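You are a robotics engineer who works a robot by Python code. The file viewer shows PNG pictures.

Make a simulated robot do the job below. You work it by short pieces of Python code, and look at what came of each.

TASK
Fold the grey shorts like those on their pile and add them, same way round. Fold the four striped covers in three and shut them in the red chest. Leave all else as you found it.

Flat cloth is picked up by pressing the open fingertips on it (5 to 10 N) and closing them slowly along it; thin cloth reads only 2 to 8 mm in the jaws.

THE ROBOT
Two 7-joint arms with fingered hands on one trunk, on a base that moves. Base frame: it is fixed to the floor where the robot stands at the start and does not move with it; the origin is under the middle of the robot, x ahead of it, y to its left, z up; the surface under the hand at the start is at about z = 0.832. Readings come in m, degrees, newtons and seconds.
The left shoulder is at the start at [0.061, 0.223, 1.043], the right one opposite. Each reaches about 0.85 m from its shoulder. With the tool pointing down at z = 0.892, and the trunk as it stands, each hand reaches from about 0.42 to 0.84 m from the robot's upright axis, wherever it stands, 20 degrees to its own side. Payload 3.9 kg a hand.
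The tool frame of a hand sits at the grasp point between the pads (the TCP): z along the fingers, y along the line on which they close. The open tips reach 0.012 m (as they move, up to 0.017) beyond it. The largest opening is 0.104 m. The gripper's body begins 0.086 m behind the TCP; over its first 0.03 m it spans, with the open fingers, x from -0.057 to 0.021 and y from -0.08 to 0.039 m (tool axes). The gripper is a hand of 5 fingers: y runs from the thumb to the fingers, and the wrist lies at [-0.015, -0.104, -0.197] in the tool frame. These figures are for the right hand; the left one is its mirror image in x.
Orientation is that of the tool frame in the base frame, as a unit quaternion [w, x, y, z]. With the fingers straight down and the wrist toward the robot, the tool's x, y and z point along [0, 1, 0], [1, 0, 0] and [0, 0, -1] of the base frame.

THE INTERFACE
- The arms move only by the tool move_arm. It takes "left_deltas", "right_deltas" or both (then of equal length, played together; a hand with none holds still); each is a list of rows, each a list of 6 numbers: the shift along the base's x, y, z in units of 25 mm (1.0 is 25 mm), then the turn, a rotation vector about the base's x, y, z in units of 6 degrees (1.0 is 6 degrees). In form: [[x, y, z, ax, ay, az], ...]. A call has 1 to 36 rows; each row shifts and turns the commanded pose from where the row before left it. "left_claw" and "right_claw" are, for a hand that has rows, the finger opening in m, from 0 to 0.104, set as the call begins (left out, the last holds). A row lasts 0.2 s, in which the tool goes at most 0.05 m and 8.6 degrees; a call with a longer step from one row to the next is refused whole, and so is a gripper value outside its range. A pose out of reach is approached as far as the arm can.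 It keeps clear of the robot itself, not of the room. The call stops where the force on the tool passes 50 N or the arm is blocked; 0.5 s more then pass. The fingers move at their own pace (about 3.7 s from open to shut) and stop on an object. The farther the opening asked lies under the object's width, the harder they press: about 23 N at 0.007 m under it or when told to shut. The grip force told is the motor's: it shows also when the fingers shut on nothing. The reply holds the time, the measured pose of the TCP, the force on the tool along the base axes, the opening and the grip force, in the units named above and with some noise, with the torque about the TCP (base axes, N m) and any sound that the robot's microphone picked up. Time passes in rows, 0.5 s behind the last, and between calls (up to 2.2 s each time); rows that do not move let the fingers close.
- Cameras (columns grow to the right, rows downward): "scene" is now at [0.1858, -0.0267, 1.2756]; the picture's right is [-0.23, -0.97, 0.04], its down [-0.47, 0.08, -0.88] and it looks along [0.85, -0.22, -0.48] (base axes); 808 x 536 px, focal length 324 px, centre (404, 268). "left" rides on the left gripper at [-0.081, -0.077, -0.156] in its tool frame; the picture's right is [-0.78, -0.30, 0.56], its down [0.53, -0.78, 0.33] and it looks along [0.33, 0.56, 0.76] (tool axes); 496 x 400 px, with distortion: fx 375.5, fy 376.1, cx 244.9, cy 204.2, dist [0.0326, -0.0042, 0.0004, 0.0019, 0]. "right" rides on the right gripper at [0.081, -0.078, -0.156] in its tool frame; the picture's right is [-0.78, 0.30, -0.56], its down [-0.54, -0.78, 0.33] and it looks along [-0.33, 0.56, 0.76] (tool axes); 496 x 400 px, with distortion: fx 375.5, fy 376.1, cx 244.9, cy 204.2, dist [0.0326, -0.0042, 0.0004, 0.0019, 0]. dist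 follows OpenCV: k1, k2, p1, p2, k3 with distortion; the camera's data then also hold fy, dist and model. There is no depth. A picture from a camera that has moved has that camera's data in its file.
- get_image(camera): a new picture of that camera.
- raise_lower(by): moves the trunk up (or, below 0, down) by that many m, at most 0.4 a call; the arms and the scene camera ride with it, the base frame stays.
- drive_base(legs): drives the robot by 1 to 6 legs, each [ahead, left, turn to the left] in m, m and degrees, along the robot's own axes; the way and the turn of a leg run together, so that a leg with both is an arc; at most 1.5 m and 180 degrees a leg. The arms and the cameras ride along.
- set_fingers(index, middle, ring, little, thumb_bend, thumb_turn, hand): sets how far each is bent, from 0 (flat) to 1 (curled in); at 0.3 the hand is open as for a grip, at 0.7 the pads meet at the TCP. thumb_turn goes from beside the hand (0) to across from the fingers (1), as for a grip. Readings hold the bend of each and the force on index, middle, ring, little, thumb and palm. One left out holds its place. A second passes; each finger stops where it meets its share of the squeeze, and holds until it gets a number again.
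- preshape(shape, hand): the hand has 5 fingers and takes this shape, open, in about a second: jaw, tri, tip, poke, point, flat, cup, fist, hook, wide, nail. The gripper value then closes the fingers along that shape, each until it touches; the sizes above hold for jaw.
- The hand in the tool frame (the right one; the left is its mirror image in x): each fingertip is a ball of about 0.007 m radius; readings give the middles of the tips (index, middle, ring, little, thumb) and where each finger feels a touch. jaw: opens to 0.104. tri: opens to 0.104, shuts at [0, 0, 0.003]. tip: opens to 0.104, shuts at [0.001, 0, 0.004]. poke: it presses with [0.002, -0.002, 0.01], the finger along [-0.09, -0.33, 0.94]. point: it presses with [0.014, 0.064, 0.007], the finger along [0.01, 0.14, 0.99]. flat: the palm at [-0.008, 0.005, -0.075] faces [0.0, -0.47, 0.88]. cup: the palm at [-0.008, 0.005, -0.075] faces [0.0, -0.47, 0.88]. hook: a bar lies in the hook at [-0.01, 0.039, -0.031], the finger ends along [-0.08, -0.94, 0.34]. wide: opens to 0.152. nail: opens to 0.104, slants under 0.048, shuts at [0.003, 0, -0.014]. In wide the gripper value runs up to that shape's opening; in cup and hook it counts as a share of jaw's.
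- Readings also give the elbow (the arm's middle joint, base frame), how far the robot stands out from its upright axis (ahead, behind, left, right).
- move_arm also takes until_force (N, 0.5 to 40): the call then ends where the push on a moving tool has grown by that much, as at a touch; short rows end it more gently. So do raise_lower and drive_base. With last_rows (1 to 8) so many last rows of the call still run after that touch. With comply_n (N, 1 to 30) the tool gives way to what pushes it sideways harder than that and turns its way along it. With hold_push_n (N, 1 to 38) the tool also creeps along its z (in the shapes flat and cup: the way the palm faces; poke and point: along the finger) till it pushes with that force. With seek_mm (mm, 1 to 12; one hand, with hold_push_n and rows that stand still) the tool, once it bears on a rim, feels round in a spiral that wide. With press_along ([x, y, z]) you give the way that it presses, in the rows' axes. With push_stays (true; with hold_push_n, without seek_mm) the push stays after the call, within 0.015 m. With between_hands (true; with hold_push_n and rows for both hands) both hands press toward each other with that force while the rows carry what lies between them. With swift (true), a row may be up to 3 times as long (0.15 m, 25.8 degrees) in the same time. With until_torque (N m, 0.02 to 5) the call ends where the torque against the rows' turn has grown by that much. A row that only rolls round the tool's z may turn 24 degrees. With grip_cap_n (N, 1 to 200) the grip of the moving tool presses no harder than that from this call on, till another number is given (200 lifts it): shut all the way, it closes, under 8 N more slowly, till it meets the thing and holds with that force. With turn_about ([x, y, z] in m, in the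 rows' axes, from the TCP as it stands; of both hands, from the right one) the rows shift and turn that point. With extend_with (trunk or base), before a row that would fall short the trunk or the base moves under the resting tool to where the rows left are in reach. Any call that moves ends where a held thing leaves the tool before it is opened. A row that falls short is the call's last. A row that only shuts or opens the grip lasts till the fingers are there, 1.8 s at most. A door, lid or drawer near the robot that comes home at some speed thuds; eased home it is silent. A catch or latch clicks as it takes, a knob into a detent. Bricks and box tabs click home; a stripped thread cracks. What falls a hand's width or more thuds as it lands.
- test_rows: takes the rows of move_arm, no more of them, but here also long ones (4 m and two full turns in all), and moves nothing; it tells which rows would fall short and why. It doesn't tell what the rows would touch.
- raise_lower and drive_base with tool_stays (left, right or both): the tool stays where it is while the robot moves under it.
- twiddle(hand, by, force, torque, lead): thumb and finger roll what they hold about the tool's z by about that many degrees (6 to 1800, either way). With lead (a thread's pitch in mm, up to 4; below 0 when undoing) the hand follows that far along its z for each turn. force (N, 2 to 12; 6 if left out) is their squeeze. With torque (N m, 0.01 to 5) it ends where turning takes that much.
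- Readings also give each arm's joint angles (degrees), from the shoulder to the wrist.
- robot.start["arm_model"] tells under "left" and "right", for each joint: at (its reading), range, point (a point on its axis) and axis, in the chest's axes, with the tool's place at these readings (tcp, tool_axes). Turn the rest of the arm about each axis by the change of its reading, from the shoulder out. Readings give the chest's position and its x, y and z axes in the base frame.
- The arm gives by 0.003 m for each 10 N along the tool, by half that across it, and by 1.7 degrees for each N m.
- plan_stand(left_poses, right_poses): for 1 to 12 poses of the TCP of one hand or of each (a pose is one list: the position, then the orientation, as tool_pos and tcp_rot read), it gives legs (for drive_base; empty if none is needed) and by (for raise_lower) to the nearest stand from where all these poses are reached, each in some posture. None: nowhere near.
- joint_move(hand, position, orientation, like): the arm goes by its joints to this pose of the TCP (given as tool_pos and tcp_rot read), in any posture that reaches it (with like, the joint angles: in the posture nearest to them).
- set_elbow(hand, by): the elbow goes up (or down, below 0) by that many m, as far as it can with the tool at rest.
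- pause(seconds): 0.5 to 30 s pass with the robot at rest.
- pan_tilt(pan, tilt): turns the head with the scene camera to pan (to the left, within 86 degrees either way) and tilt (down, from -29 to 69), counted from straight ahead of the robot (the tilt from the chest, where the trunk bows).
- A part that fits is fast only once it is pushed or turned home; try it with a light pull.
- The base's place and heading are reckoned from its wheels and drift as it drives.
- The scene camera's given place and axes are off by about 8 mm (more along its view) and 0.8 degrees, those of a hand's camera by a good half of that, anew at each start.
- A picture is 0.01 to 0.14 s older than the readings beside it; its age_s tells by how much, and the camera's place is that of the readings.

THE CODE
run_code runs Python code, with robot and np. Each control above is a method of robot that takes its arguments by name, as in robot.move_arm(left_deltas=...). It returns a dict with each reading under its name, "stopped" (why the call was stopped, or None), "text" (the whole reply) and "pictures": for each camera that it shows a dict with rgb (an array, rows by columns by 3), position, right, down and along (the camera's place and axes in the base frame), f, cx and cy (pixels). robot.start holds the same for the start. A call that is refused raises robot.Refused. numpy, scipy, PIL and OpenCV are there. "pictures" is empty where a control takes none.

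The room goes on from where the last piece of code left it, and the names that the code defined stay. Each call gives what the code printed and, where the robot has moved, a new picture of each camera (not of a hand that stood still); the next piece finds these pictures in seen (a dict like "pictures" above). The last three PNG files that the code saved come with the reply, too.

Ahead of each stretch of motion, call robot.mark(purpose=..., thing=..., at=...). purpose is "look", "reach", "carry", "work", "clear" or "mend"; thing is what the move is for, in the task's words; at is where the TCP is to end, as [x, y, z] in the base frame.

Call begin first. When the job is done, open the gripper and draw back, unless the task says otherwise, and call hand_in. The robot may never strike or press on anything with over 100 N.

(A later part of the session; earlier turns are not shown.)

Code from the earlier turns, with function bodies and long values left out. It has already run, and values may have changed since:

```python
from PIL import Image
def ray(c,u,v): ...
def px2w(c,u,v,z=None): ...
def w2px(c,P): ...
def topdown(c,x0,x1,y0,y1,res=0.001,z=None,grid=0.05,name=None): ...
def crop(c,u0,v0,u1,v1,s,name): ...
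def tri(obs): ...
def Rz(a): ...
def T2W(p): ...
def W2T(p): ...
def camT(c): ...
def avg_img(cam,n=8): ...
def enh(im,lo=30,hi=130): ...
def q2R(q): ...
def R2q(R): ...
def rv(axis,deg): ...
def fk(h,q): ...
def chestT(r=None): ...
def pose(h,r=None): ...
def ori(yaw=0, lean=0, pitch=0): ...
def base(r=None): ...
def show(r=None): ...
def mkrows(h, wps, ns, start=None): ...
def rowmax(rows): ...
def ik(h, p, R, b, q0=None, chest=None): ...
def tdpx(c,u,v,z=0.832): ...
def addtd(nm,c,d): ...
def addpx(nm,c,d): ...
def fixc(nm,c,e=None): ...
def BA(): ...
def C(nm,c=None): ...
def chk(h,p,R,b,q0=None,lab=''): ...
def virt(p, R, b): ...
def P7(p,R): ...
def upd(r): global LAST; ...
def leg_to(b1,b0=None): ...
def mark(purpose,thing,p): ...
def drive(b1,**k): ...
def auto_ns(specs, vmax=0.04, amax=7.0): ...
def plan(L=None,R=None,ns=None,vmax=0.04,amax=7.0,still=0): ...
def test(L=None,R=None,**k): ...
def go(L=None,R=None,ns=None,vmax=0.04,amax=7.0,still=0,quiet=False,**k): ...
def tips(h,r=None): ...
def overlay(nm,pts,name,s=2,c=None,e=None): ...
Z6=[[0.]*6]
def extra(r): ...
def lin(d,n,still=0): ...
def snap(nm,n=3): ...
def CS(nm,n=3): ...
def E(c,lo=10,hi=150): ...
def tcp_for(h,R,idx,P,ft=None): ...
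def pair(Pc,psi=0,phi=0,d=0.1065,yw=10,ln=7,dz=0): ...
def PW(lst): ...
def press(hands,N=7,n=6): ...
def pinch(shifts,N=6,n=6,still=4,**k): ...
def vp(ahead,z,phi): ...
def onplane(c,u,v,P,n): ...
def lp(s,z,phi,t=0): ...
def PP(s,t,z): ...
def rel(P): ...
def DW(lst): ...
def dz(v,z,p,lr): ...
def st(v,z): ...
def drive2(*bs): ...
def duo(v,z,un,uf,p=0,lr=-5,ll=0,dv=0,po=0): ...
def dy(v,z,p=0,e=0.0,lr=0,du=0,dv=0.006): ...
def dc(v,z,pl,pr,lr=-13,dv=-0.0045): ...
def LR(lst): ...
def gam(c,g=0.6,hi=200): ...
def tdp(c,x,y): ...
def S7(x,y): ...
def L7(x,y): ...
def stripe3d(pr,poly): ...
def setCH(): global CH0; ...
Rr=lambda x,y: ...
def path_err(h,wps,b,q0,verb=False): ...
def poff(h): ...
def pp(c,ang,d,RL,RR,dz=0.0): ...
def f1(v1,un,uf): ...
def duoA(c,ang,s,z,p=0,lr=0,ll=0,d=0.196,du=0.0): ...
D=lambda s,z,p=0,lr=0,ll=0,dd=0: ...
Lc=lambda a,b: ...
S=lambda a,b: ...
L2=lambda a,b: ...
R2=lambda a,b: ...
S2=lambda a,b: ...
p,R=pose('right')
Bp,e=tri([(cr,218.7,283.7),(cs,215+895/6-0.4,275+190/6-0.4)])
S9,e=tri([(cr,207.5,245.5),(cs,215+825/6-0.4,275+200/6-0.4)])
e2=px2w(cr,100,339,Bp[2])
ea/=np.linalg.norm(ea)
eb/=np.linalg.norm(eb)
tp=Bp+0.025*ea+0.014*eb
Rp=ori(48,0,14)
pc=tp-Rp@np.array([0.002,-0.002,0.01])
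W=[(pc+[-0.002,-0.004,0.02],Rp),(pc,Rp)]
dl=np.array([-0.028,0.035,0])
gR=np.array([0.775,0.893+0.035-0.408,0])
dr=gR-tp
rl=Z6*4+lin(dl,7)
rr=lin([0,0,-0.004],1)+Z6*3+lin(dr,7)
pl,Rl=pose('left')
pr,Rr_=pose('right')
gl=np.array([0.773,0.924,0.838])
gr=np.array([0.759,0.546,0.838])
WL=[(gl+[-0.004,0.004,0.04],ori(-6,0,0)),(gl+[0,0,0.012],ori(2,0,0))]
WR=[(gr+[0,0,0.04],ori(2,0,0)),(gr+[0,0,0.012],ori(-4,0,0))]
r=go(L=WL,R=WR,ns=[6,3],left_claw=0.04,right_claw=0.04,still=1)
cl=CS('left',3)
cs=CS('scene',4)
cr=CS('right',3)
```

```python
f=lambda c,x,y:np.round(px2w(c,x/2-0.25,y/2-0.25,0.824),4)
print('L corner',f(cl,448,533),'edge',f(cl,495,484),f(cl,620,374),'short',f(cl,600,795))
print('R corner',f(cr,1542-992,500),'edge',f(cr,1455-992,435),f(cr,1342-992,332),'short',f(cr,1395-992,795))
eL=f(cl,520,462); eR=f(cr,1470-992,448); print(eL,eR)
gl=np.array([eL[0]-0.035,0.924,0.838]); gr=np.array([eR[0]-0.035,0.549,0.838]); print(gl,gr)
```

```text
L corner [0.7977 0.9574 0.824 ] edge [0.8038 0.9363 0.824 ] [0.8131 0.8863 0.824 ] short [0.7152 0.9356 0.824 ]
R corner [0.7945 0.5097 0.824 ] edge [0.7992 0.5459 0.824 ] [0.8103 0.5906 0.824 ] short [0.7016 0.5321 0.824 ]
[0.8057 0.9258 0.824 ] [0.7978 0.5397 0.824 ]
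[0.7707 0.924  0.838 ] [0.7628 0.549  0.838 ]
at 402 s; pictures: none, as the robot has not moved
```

```python
RL0=ori(2,0,0); RR0=ori(-4,0,0)
mark('reach','purple striped cover',gl)
go(L=[(gl,RL0)],R=[(gr,RR0)],ns=[2],quiet=True)
press(['left','right'],9,5)
r=pinch({'left':[0,0,0],'right':[0,0,0]},N=9,n=5,still=3)
def NP(u,z,p=0,vc=0.7365,d=0.375,ang=0.0,du=0.004):
    Q=Rz(np.radians(ang)); c=np.array([u,vc,0])
    return (c+Q@np.array([du,d/2,z]),Q@ori(2,0,p)),(c+Q@np.array([-du,-d/2,z]),Q@ori(-4,0,p))
w=LR([NP(0.762,0.87),NP(0.72,0.99,2),NP(0.64,1.12,4)])
mark('work','purple striped cover',w['L'][-1][0])
r=go(**w,ns=[3,4,5],still=3)
cl=CS('left',3); cs=CS('scene',4); cr=CS('right',3)
Image.fromarray(np.hstack([gam(cl,0.8,200)['rgb'],gam(cr,0.8,200)['rgb']])).resize((1984,800),Image.BICUBIC).save('h.png')
crop(gam(cs,0.8,200),60,60,520,400,3,'s.png')
```

```text
>> ["left joints allow a turn about the tool's z of: [60.0, -100.0]", "right joints allow a turn about the tool's z of: [60.0, -90.0]"]
t 405.1 stopped None base [0.134 0.552 0.8  ]
  left [0.7709 0.924  0.8328] y [1.   0.04 0.01] z [ 0.01  0.01 -1.  ] F [-0.8 -0.3  9.6] w 0.0418 gf 0.1 ff [0.0, 0.1, 0.0, 0.1, 0.0, 0.1] elb [0.37 0.98 1.  ] q [55.0, 40.0, -41.4, 67.6, 45.4, -61.1, 16.2]
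  right [0.7633 0.5489 0.8322] y [ 1.   -0.07  0.  ] z [ 0.    0.01 -1.  ] F [-0.5 -0.7  9.5] w 0.041 gf 0.0 ff [0.0, 0.0, 0.0, 0.0, 0.0, 0.0] elb [0.47 0.3  1.05] q [74.3, 9.9, -81.5, 66.3, 37.1, -69.9, 67.6]
  >> ['left_mean force: [-0.51, -0.06, 5.87]', 'right_mean force: [-0.22, -0.25, 5.91]']
t 409.2 stopped None base [0.134 0.552 0.9  ]
  left [0.7712 0.9241 0.8332] y [1.   0.04 0.01] z [ 0.01  0.01 -1.  ] F [0.4 0.3 8. ] w 0.0 gf 22.8 ff [0.0, 0.0, 0.0, 0.0, 0.0, 0.1] elb [0.37 0.98 1.  ] q [54.7, 40.1, -41.4, 68.1, 45.1, -60.7, 16.5]
  right [0.7632 0.5496 0.8329] y [ 1.   -0.07  0.01] z [ 0.01  0.01 -1.  ] F [-1.1 -0.4  9.4] w 0.0 gf 22.9 ff [0.0, 0.0, 0.1, 0.1, 0.0, 0.0] elb [0.47 0.3  1.05] q [74.4, 9.9, -81.5, 66.5, 36.9, -70.0, 67.7]
  >> ['left_mean force: [-1.4, 0.41, 8.64]', 'right_mean force: [-0.67, 0.14, 8.65]']
t 412.5 stopped None base [0.134 0.552 0.8  ]
  left [0.6438 0.9245 1.114 ] y [1.   0.04 0.05] z [ 0.05 -0.   -1.  ] F [-0.2 -0.1 -0.1] w 0.0 gf 23.1 ff [0.0, 0.0, 0.0, 0.1, 0.1, 0.1] elb [0.33 1.05 1.1 ] q [72.1, 56.7, -30.1, 101.6, 61.7, -98.5, 27.2]
  right [0.6361 0.5486 1.1138] y [ 1.   -0.07  0.06] z [ 0.06 -0.01 -1.  ] F [-0.1  0.1 -0.3] w 0.0 gf 23.3 ff [0.0, 0.1, 0.0, 0.1, 0.1, 0.0] elb [0.48 0.26 1.21] q [102.5, 17.5, -73.3, 99.6, 60.5, -103.5, 78.5]
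  >> ['left_mean force: [-0.36, -0.19, -0.12]', 'right_mean force: [-0.18, 0.17, -0.04]', "left joints allow a turn about the tool's z of: [110.0, -140.0]", "right joints allow a turn about the tool's z of: [100.0, -150.0]"]
at 414 s; pictures: scene, right, left, h.png, s.png
```

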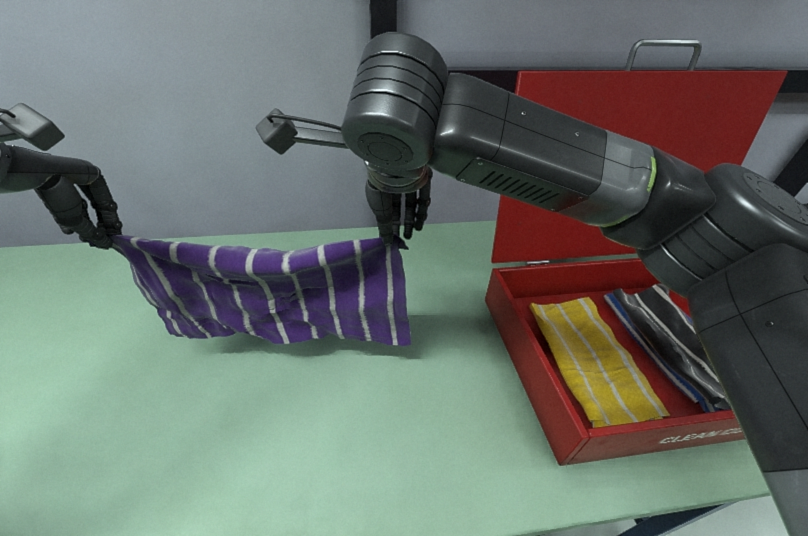

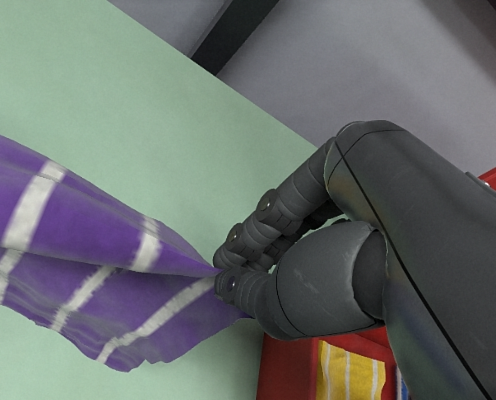

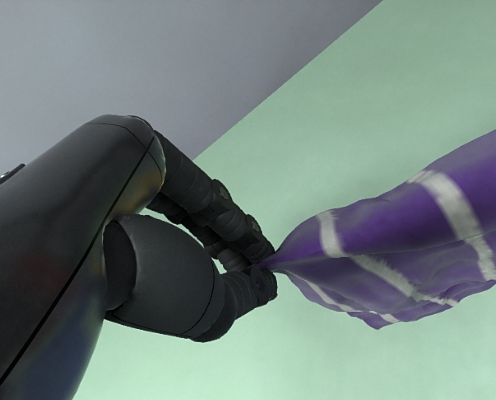

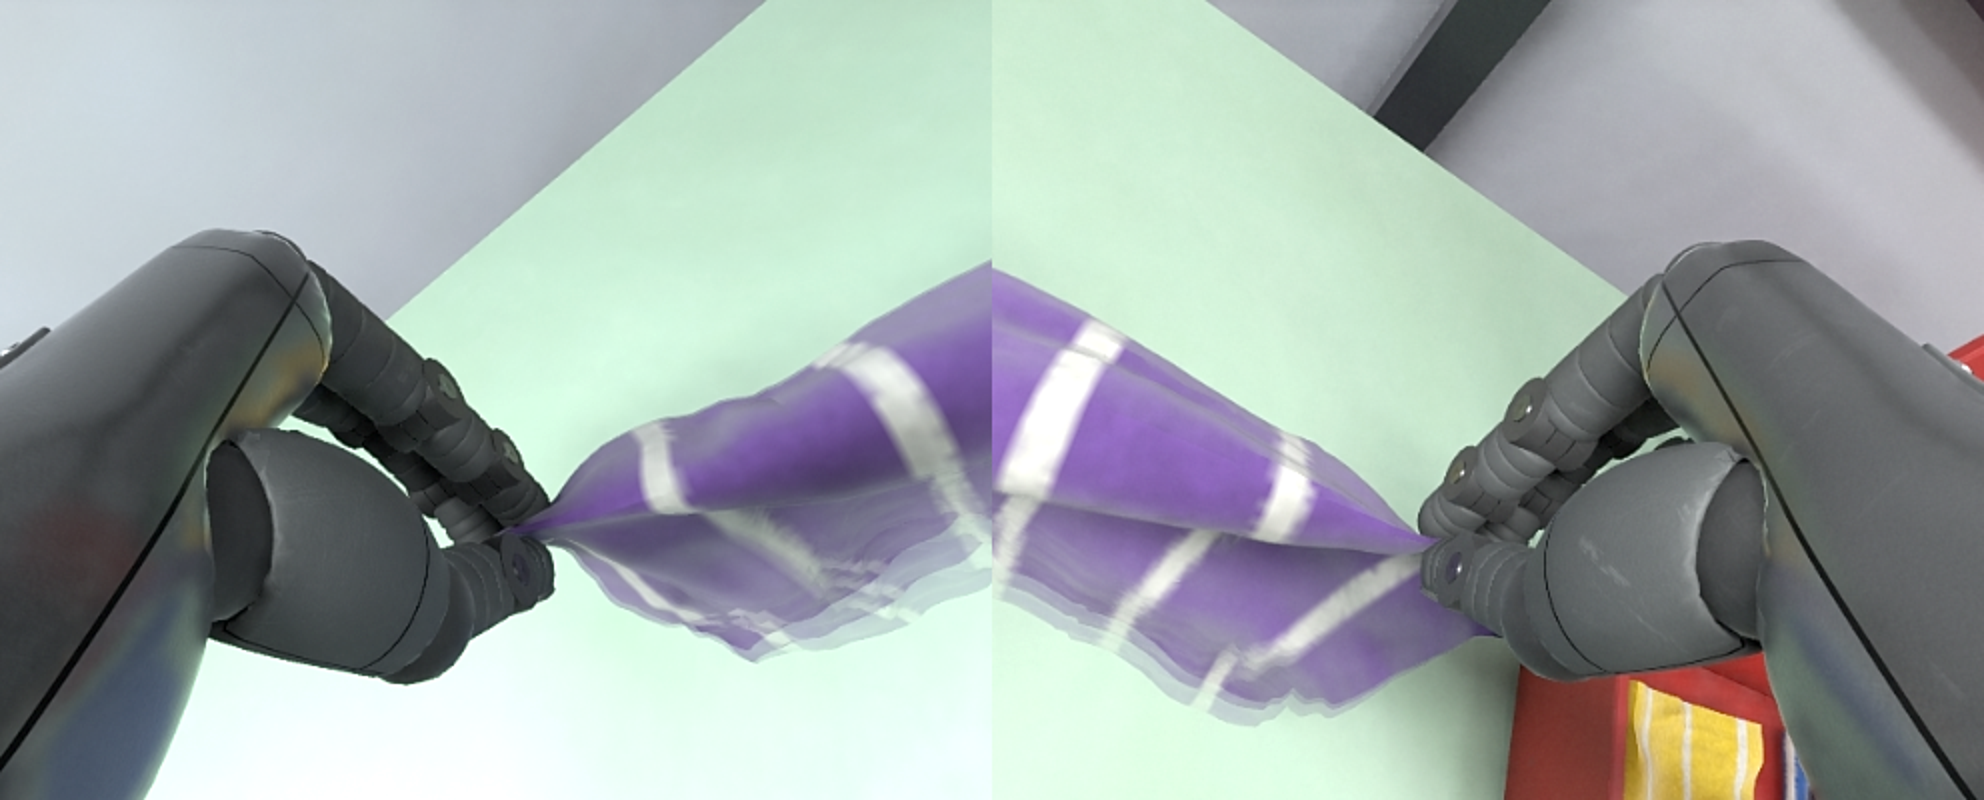

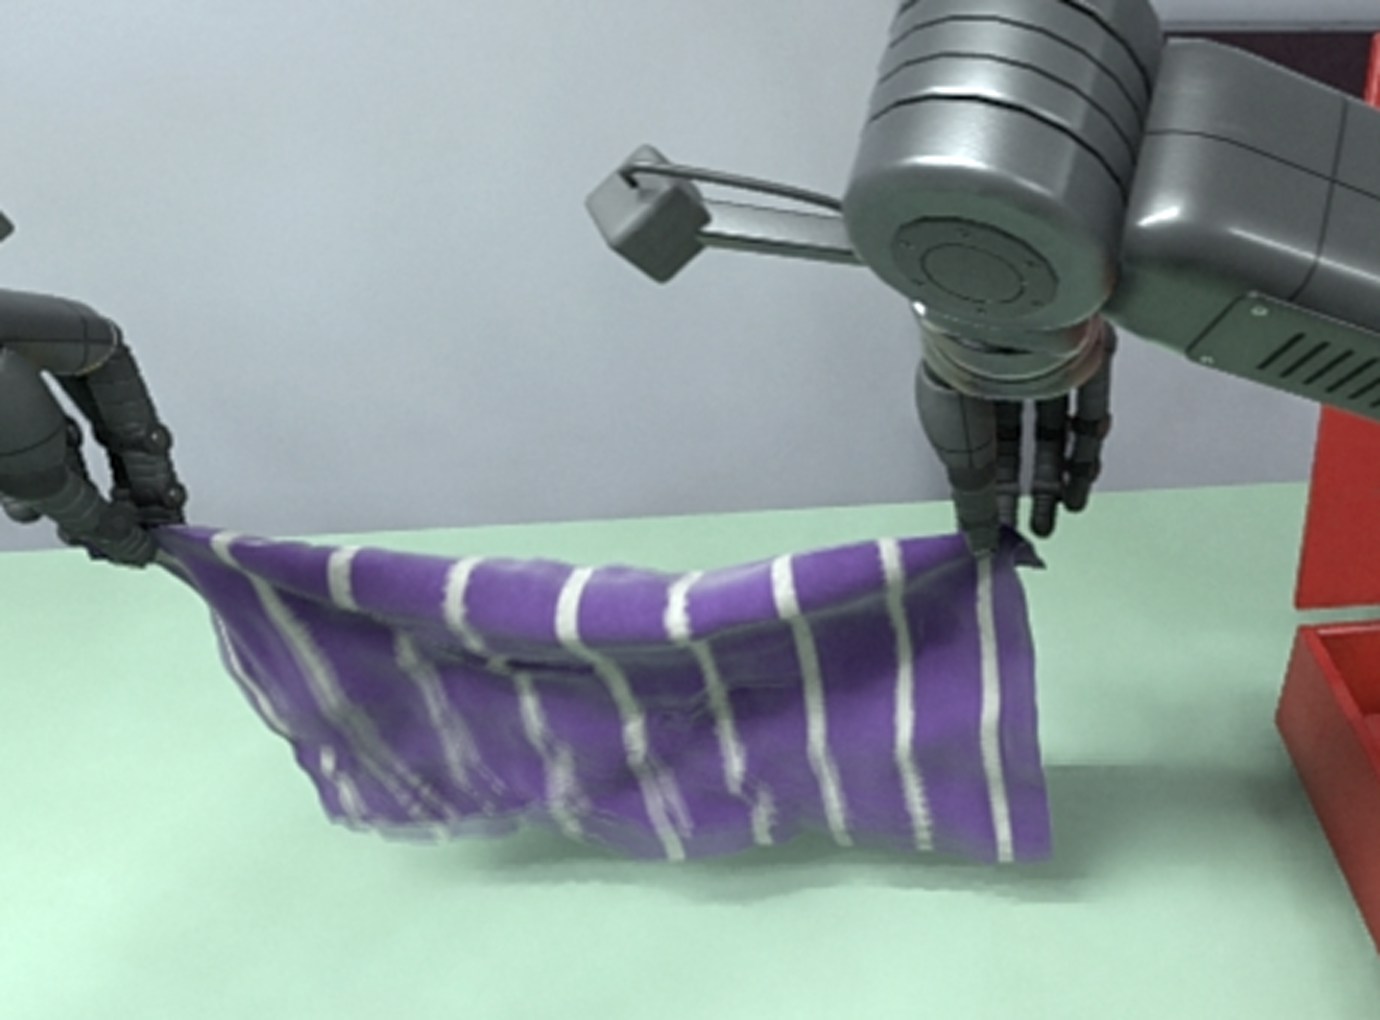

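```python
print('table edge',np.round(px2w(cs,520,529,0.821),3),np.round(px2w(cs,760,492,0.821),3))
mark('work','purple striped cover',pose('left')[0])
r=drive((0.05,0.73,3.0),tool_stays='both'); show(); extra(r)
cs=CS('scene',4); cl=CS('left',3); cr=CS('right',3)
crop(gam(cs,0.8,200),200,80,660,420,3,'s.png')
WP=[NP(0.52,1.115,-3,d=0.380,ang=2),NP(0.44,1.10,-8,d=0.382,ang=3),NP(0.428,1.075,-8,d=0.382,ang=3),NP(0.46,1.035,-5,d=0.382,ang=3),NP(0.56,0.94,0,d=0.382,ang=3),NP(0.645,0.87,4,d=0.382,ang=3),NP(0.685,0.845,6,d=0.382,ang=3)]
w=LR(WP); t=test(**w,ns=[4,4,2,2,4,3,3])
```

```text
table edge [0.359 0.382 0.821] [0.382 0.016 0.821]
t 418.6 stopped None base [0.05  0.729 3.6  ]
  left [0.6421 0.9236 1.1141] y [1.   0.04 0.06] z [ 0.06  0.   -1.  ] F [-0.  -0.4 -0.3] w 0.0 gf 23.5 ff [0.0, 0.1, 0.0, 0.0, 0.0, 0.0] elb [0.35 1.1  1.12] q [84.0, 26.0, -45.9, 86.7, 45.7, -99.3, 38.0]
  right [0.6362 0.5474 1.1135] y [ 1.   -0.07  0.06] z [ 0.06 -0.01 -1.  ] F [0.1 0.2 0.1] w 0.0 gf 23.0 ff [0.0, 0.1, 0.0, 0.0, 0.0, 0.0] elb [0.35 0.32 1.18] q [98.4, 42.3, -69.7, 95.1, 61.0, -91.4, 54.0]
TEST every row is in reach
left fingertips at the last pose, as now bent (base frame): [[0.981, 0.6, 0.841], [0.984, 0.614, 0.84], [0.986, 0.634, 0.845], [0.991, 0.648, 0.857], [0.968, 0.61, 0.841]]
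right fingertips at the last pose, as now bent (base frame): [[0.85, 0.253, 0.841], [0.844, 0.238, 0.841], [0.834, 0.223, 0.844], [0.829, 0.21, 0.857], [0.838, 0.252, 0.841]]
at 419 s; pictures: scene, s.png
```

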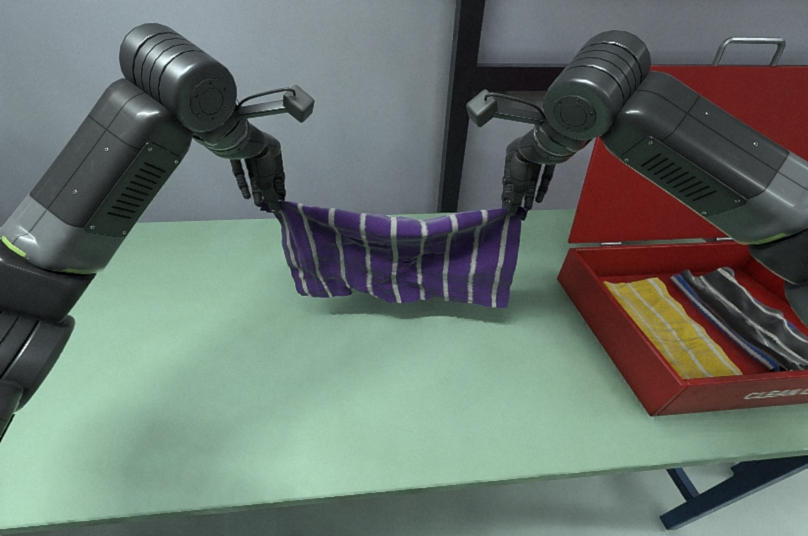

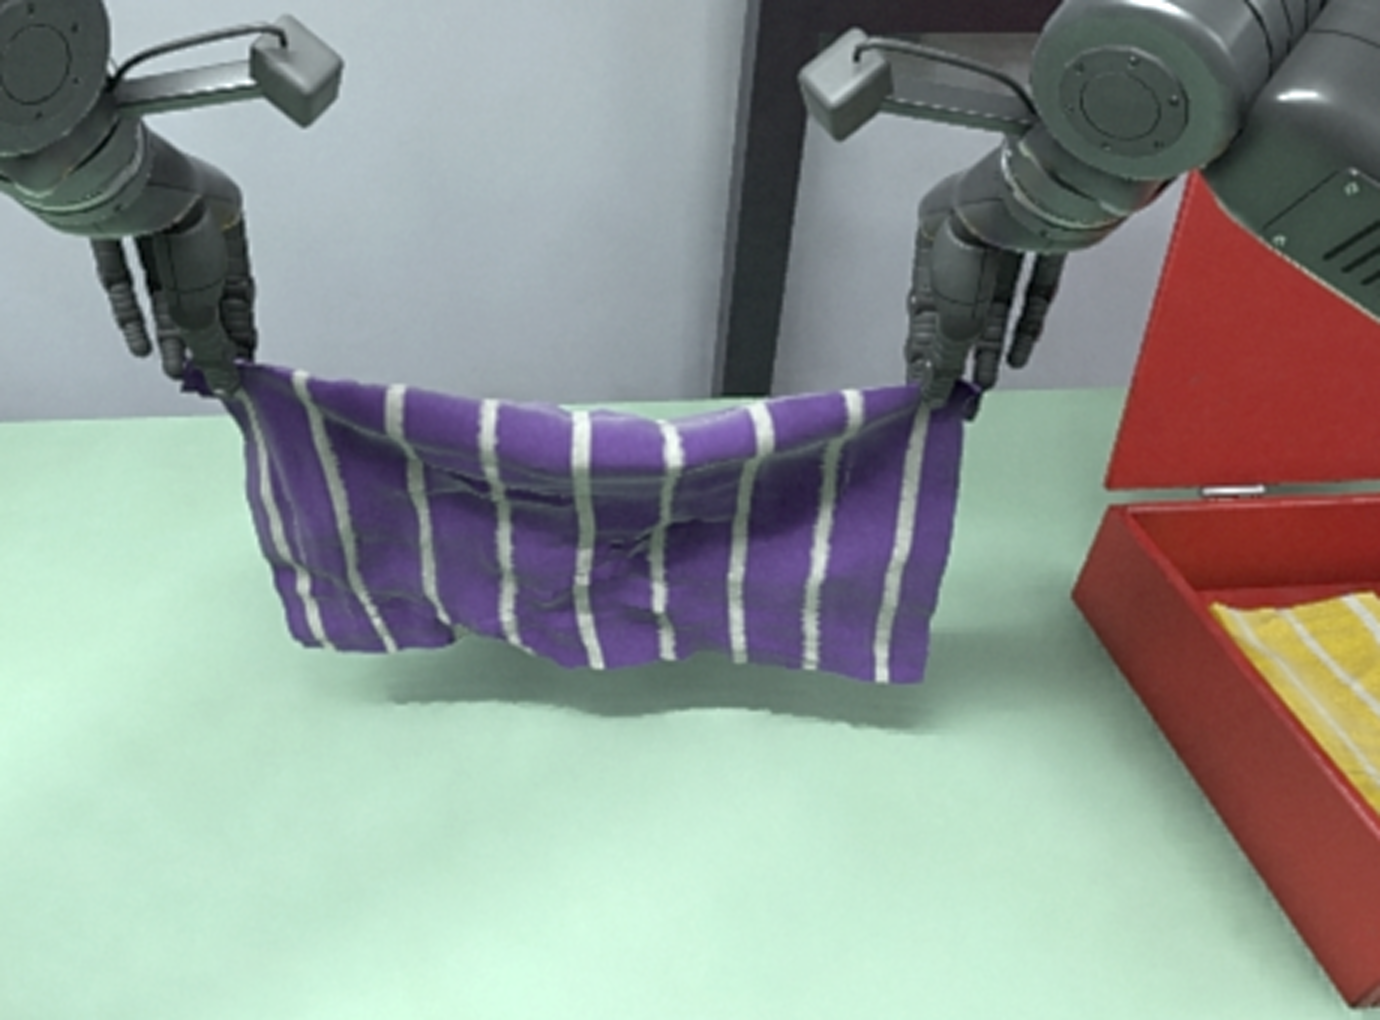

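```python
o,d=ray(cs,507.5,307); print('bottom',o+d*(0.64-o[0])/d[0]); o,d=ray(cs,398,302); print(o+d*(0.64-o[0])/d[0])
k=dict(d=0.382,ang=3)
WP=[NP(0.52,1.115,-4,d=0.380,ang=2),NP(0.42,1.10,-11,**k),NP(0.392,1.078,-13,**k),NP(0.395,1.058,-12,**k),NP(0.43,1.022,-9,**k),NP(0.53,0.935,-2,**k),NP(0.615,0.868,4,**k),NP(0.657,0.845,6,**k)]
w=LR(WP); NS=[4,4,3,2,2,4,3,3]; t=test(**w,ns=NS)
if 'every row is in reach' in t['text']:
    mark('work','purple striped cover',w['L'][-1][0])
    r=go(**w,ns=NS)
    cs=CS('scene',4); cl=CS('left',3); cr=CS('right',3)
    Image.fromarray(np.hstack([gam(cl,0.8,200)['rgb'],gam(cr,0.8,200)['rgb']])).resize((1984,800),Image.BICUBIC).save('h.png')
    topdown(gam(cs,0.9,200),0.3,0.8,0.42,1.05,res=0.0006,z=0.824,grid=0.05,name='td.png');
```

```text
bottom [0.64       0.50184236 0.87515565]
[0.64       0.73155245 0.88993566]
TEST every row is in reach
left fingertips at the last pose, as now bent (base frame): [[0.955, 0.611, 0.842], [0.959, 0.625, 0.84], [0.96, 0.644, 0.845], [0.965, 0.658, 0.857], [0.943, 0.62, 0.841]]
right fingertips at the last pose, as now bent (base frame): [[0.824, 0.264, 0.841], [0.819, 0.249, 0.841], [0.808, 0.233, 0.844], [0.804, 0.22, 0.857], [0.812, 0.262, 0.841]]
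t 424.3 stopped None base [0.05  0.729 3.5  ]
  left [0.6508 0.9282 0.8448] y [0.99 0.09 0.1 ] z [ 0.1   0.01 -0.99] F [-0.1 -0.3  0.2] w 0.0 gf 22.9 ff [0.1, 0.0, 0.1, 0.1, 0.1, 0.0] elb [0.31 1.15 1.07] q [75.3, 36.4, -85.6, 88.9, 36.7, -61.4, 66.7]
  right [0.6629 0.5456 0.8454] y [ 0.99 -0.01  0.1 ] z [ 0.1   0.   -0.99] F [-0.2  0.3  0.6] w 0.0 gf 23.1 ff [0.0, 0.0, 0.1, 0.0, 0.0, 0.0] elb [0.34 0.31 1.08] q [75.0, 44.3, -85.6, 92.6, 37.5, -59.6, 66.5]
  >> ["left joints allow a turn about the tool's z of: [110.0, -110.0]", "right joints allow a turn about the tool's z of: [130.0, -120.0]"]
at 424 s; pictures: scene, right, left, h.png, td.png
```

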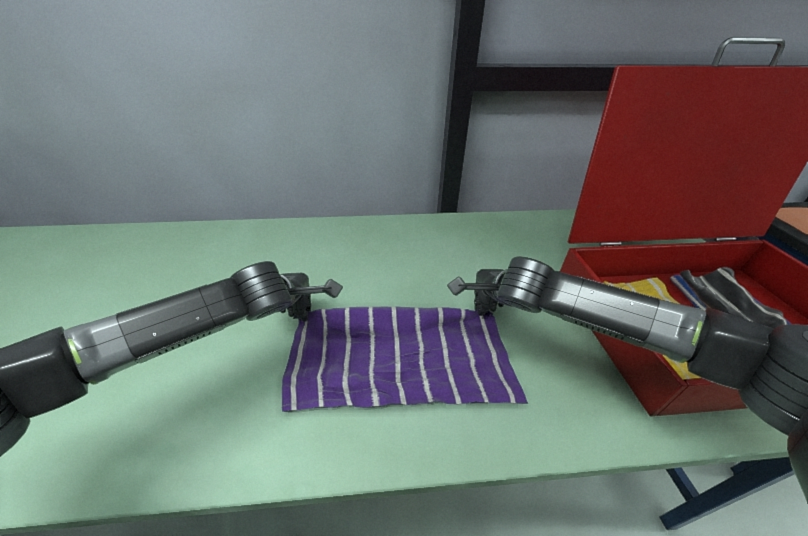

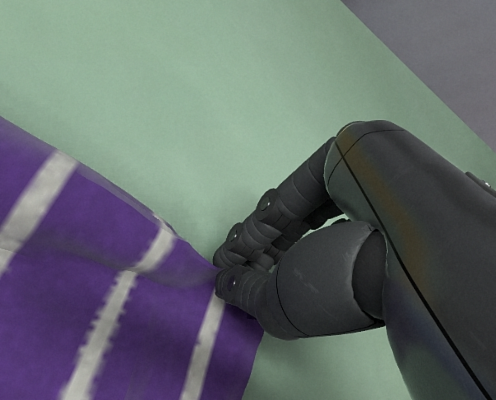

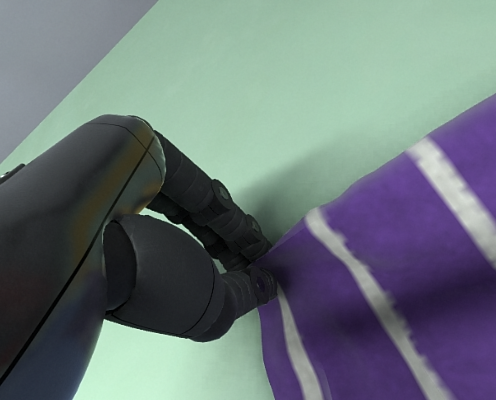

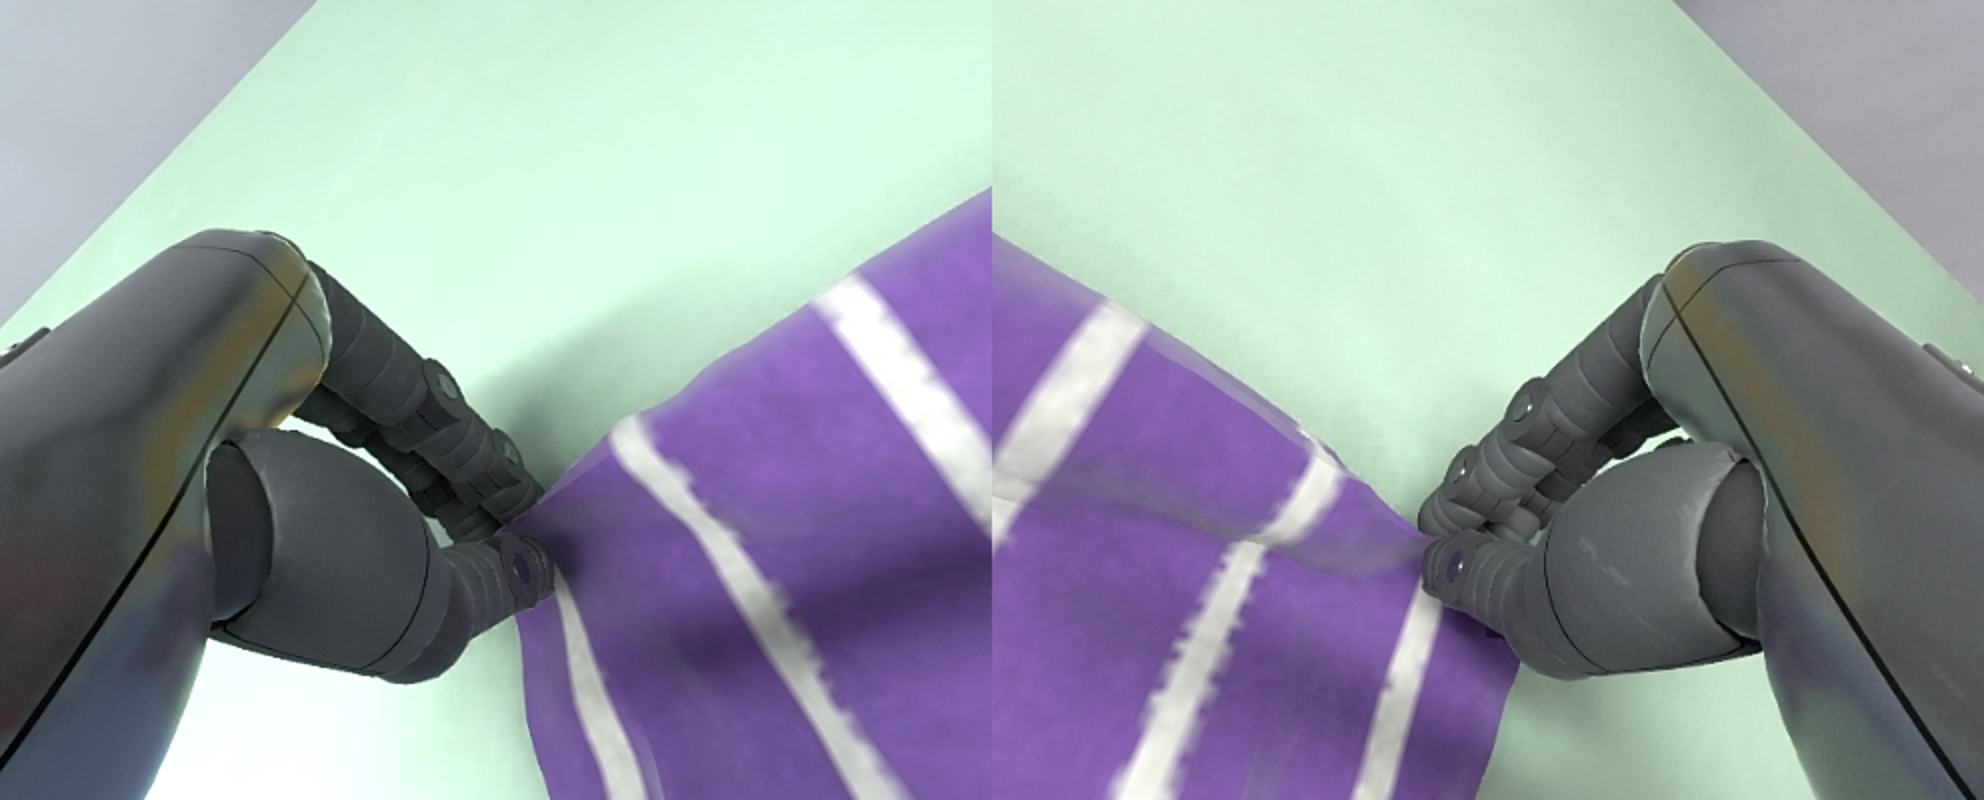

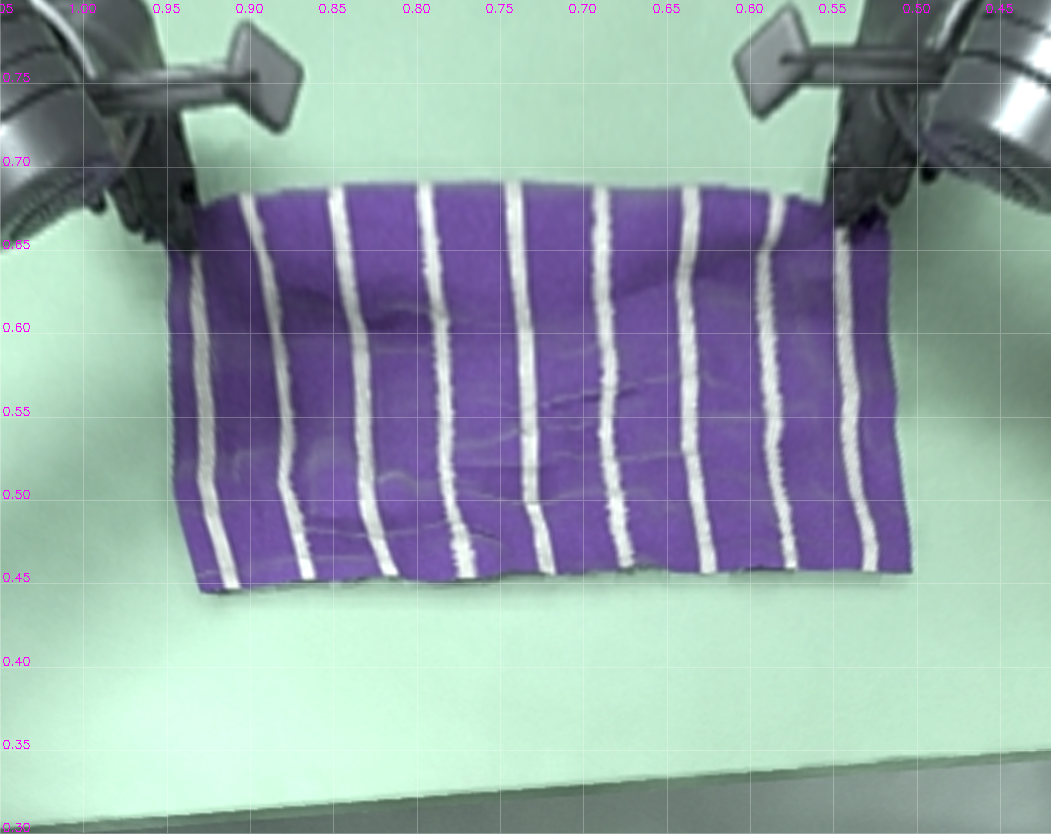

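```python
w=LR([NP(0.662,0.851,5,**k),NP(0.668,0.856,4,**k),NP(0.668,0.885,2,**k)])
w['L']+= [([0.56,0.91,0.915],ori(-35,0,0)),([0.44,0.86,0.91],ori(-88,0,0))]
w['R']+= [([0.66,0.61,0.915],ori(35,0,0)),([0.64,0.70,0.91],ori(88,0,0))]
NS=[2,2,2,5,7]; t=test(**w,ns=NS)
if 'every row is in reach' in t['text']:
    mark('clear','purple striped cover',w['L'][-1][0])
    r=go(**w,ns=NS,left_claw=0.06,right_claw=0.06)
    cs=CS('scene',4); cl=CS('left',3); cr=CS('right',3)
    Image.fromarray(np.hstack([gam(cl,0.8,200)['rgb'],gam(cr,0.8,200)['rgb']])).resize((1984,800),Image.BICUBIC).save('h.png')
    topdown(gam(cs,0.9,200),0.3,0.8,0.42,1.05,res=0.0006,z=0.824,grid=0.05,name='td.png');
```

```text
TEST every row is in reach
left fingertips at the last pose, as now bent (base frame): [[0.724, 0.63, 0.906], [0.738, 0.626, 0.905], [0.757, 0.624, 0.91], [0.77, 0.617, 0.922], [0.734, 0.643, 0.907]]
right fingertips at the last pose, as now bent (base frame): [[0.851, 0.415, 0.906], [0.866, 0.41, 0.906], [0.882, 0.399, 0.909], [0.895, 0.396, 0.922], [0.853, 0.405, 0.907]]
t 428.5 stopped None base [0.05  0.729 3.5  ]
  left [0.4398 0.8609 0.9108] y [ 0.03 -1.    0.  ] z [ 0. -0. -1.] F [ 0.2  0.1 -0.2] w 0.0606 gf 0.0 ff [0.1, 0.0, 0.1, 0.1, 0.1, 0.1] elb [0.27 1.21 1.1 ] q [79.5, 50.5, -81.0, 111.2, 102.5, -60.6, -37.1]
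  right [0.6393 0.7011 0.9101] y [0.03 1.   0.  ] z [ 0.  0. -1.] F [ 0.2  0.1 -0.1] w 0.0588 gf 0.1 ff [0.1, 0.0, 0.0, 0.0, 0.0, 0.0] elb [0.4  0.42 1.09] q [81.1, 22.0, -74.0, 59.0, 103.9, -70.1, -54.1]
  >> ["left joints allow a turn about the tool's z of: [160.0, -170.0]", "right joints allow a turn about the tool's z of: [180.0, -30.0]"]
at 429 s; pictures: scene, right, left, h.png, td.png
```

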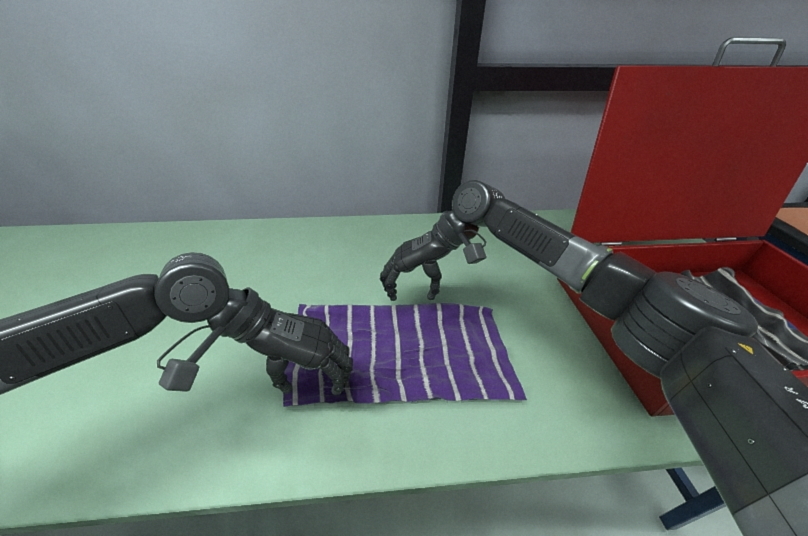

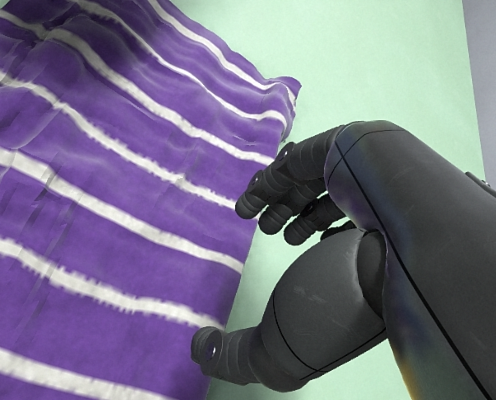

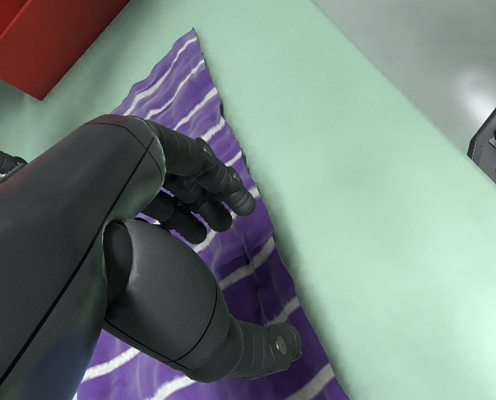

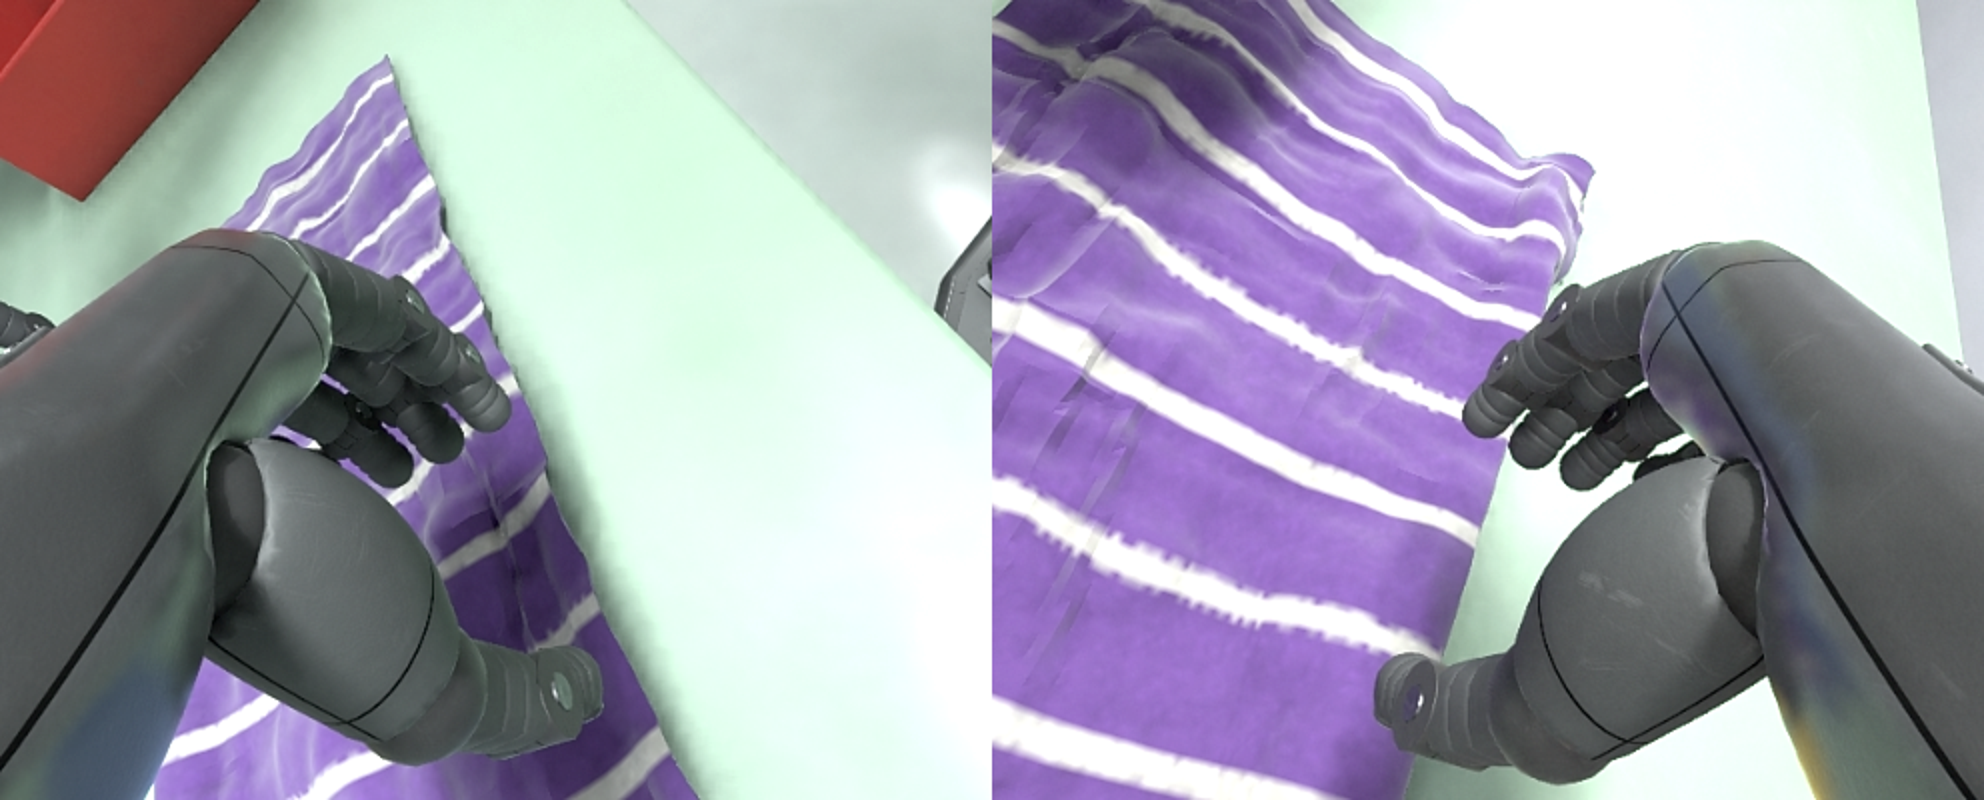

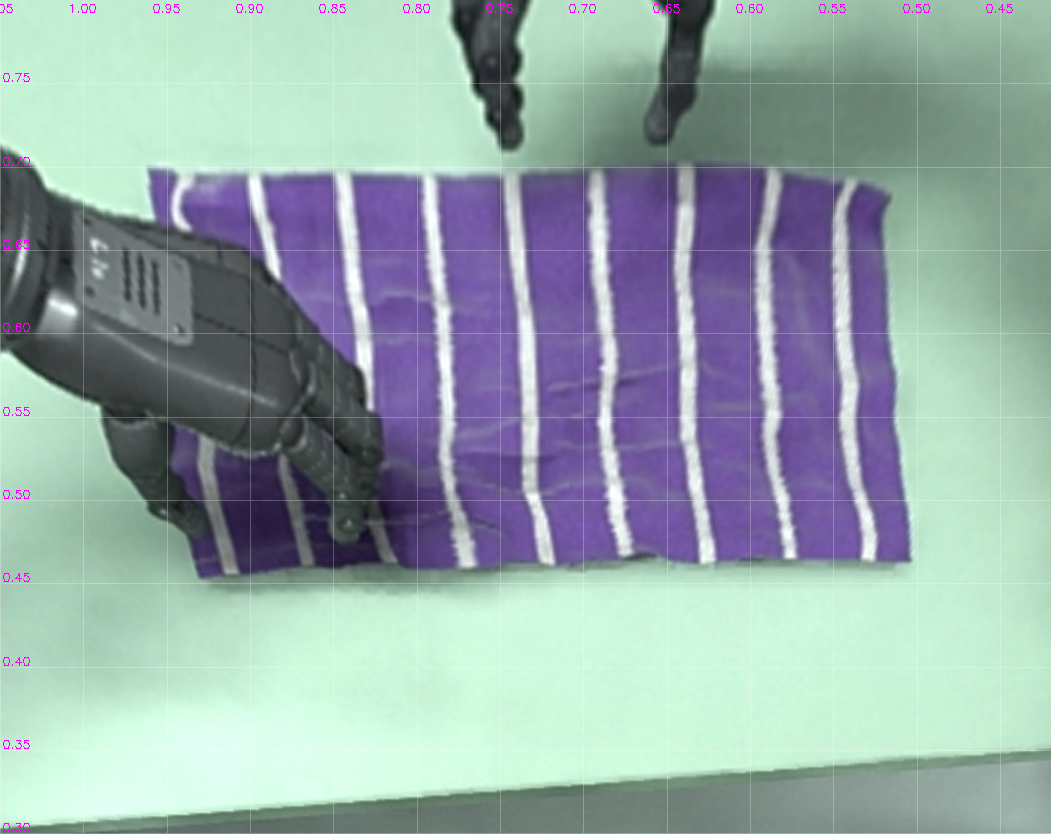

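```python
Rs=ori(-86,0,0); g=np.array([0.489,0.781,0.839])
W=[(g+[-0.012,0.02,0.035],Rs),(g+[0,0.001,0.01],Rs),(g,Rs)]
t=test(L=W+[(g+[-0.085,-0.005,-0.005],Rs)],ns=[3,2,2,6])
if 'every row is in reach' in t['text']:
    mark('reach','purple striped cover',g)
    go(L=W,ns=[3,2,2],quiet=True)
    mark('work','purple striped cover',g+[-0.085,-0.005,-0.005])
    r=upd(robot.move_arm(left_deltas=Z6*3+lin([-0.085,-0.005,0],7),hold_push_n=7,press_along=[0,0,-1])); show(); extra(r)
    cs=CS('scene',4); cl=CS('left',3); cr=CS('right',3)
    Image.fromarray(np.hstack([gam(cl,0.8,200)['rgb'],gam(cr,0.8,200)['rgb']])).resize((1984,800),Image.BICUBIC).save('h.png')
    topdown(gam(cs,0.9,200),0.3,0.8,0.42,1.05,res=0.0006,z=0.824,grid=0.05,name='td.png');
```

```text
TEST every row is in reach
left fingertips at the last pose, as now bent (base frame): [[0.649, 0.534, 0.829], [0.665, 0.529, 0.829], [0.68, 0.524, 0.833], [0.693, 0.517, 0.845], [0.677, 0.604, 0.831]]
  >> ["left joints allow a turn about the tool's z of: [150.0, -180.0]"]
t 433.5 stopped None base [0.05  0.729 3.5  ]
  left [0.4062 0.7757 0.8321] y [ 0.07 -1.    0.  ] z [ 0.01 -0.   -1.  ] F [ 1.7 -0.4  8.1] w 0.0588 gf 0.1 ff [0.1, 0.0, 0.1, 0.0, 0.1, 0.0] elb [0.3  1.16 1.06] q [71.6, 39.6, -88.0, 114.0, 81.0, -50.1, -18.9]
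  right [0.6402 0.7008 0.9101] y [0.04 1.   0.  ] z [ 0.  0. -1.] F [-0.1 -0.   0.2] w 0.0588 gf 0.0 ff [0.0, 0.0, 0.0, 0.0, 0.1, 0.1] elb [0.4  0.42 1.09] q [81.1, 21.7, -74.0, 58.5, 103.8, -70.1, -54.2]
at 433 s; pictures: scene, left, h.png, td.png
```

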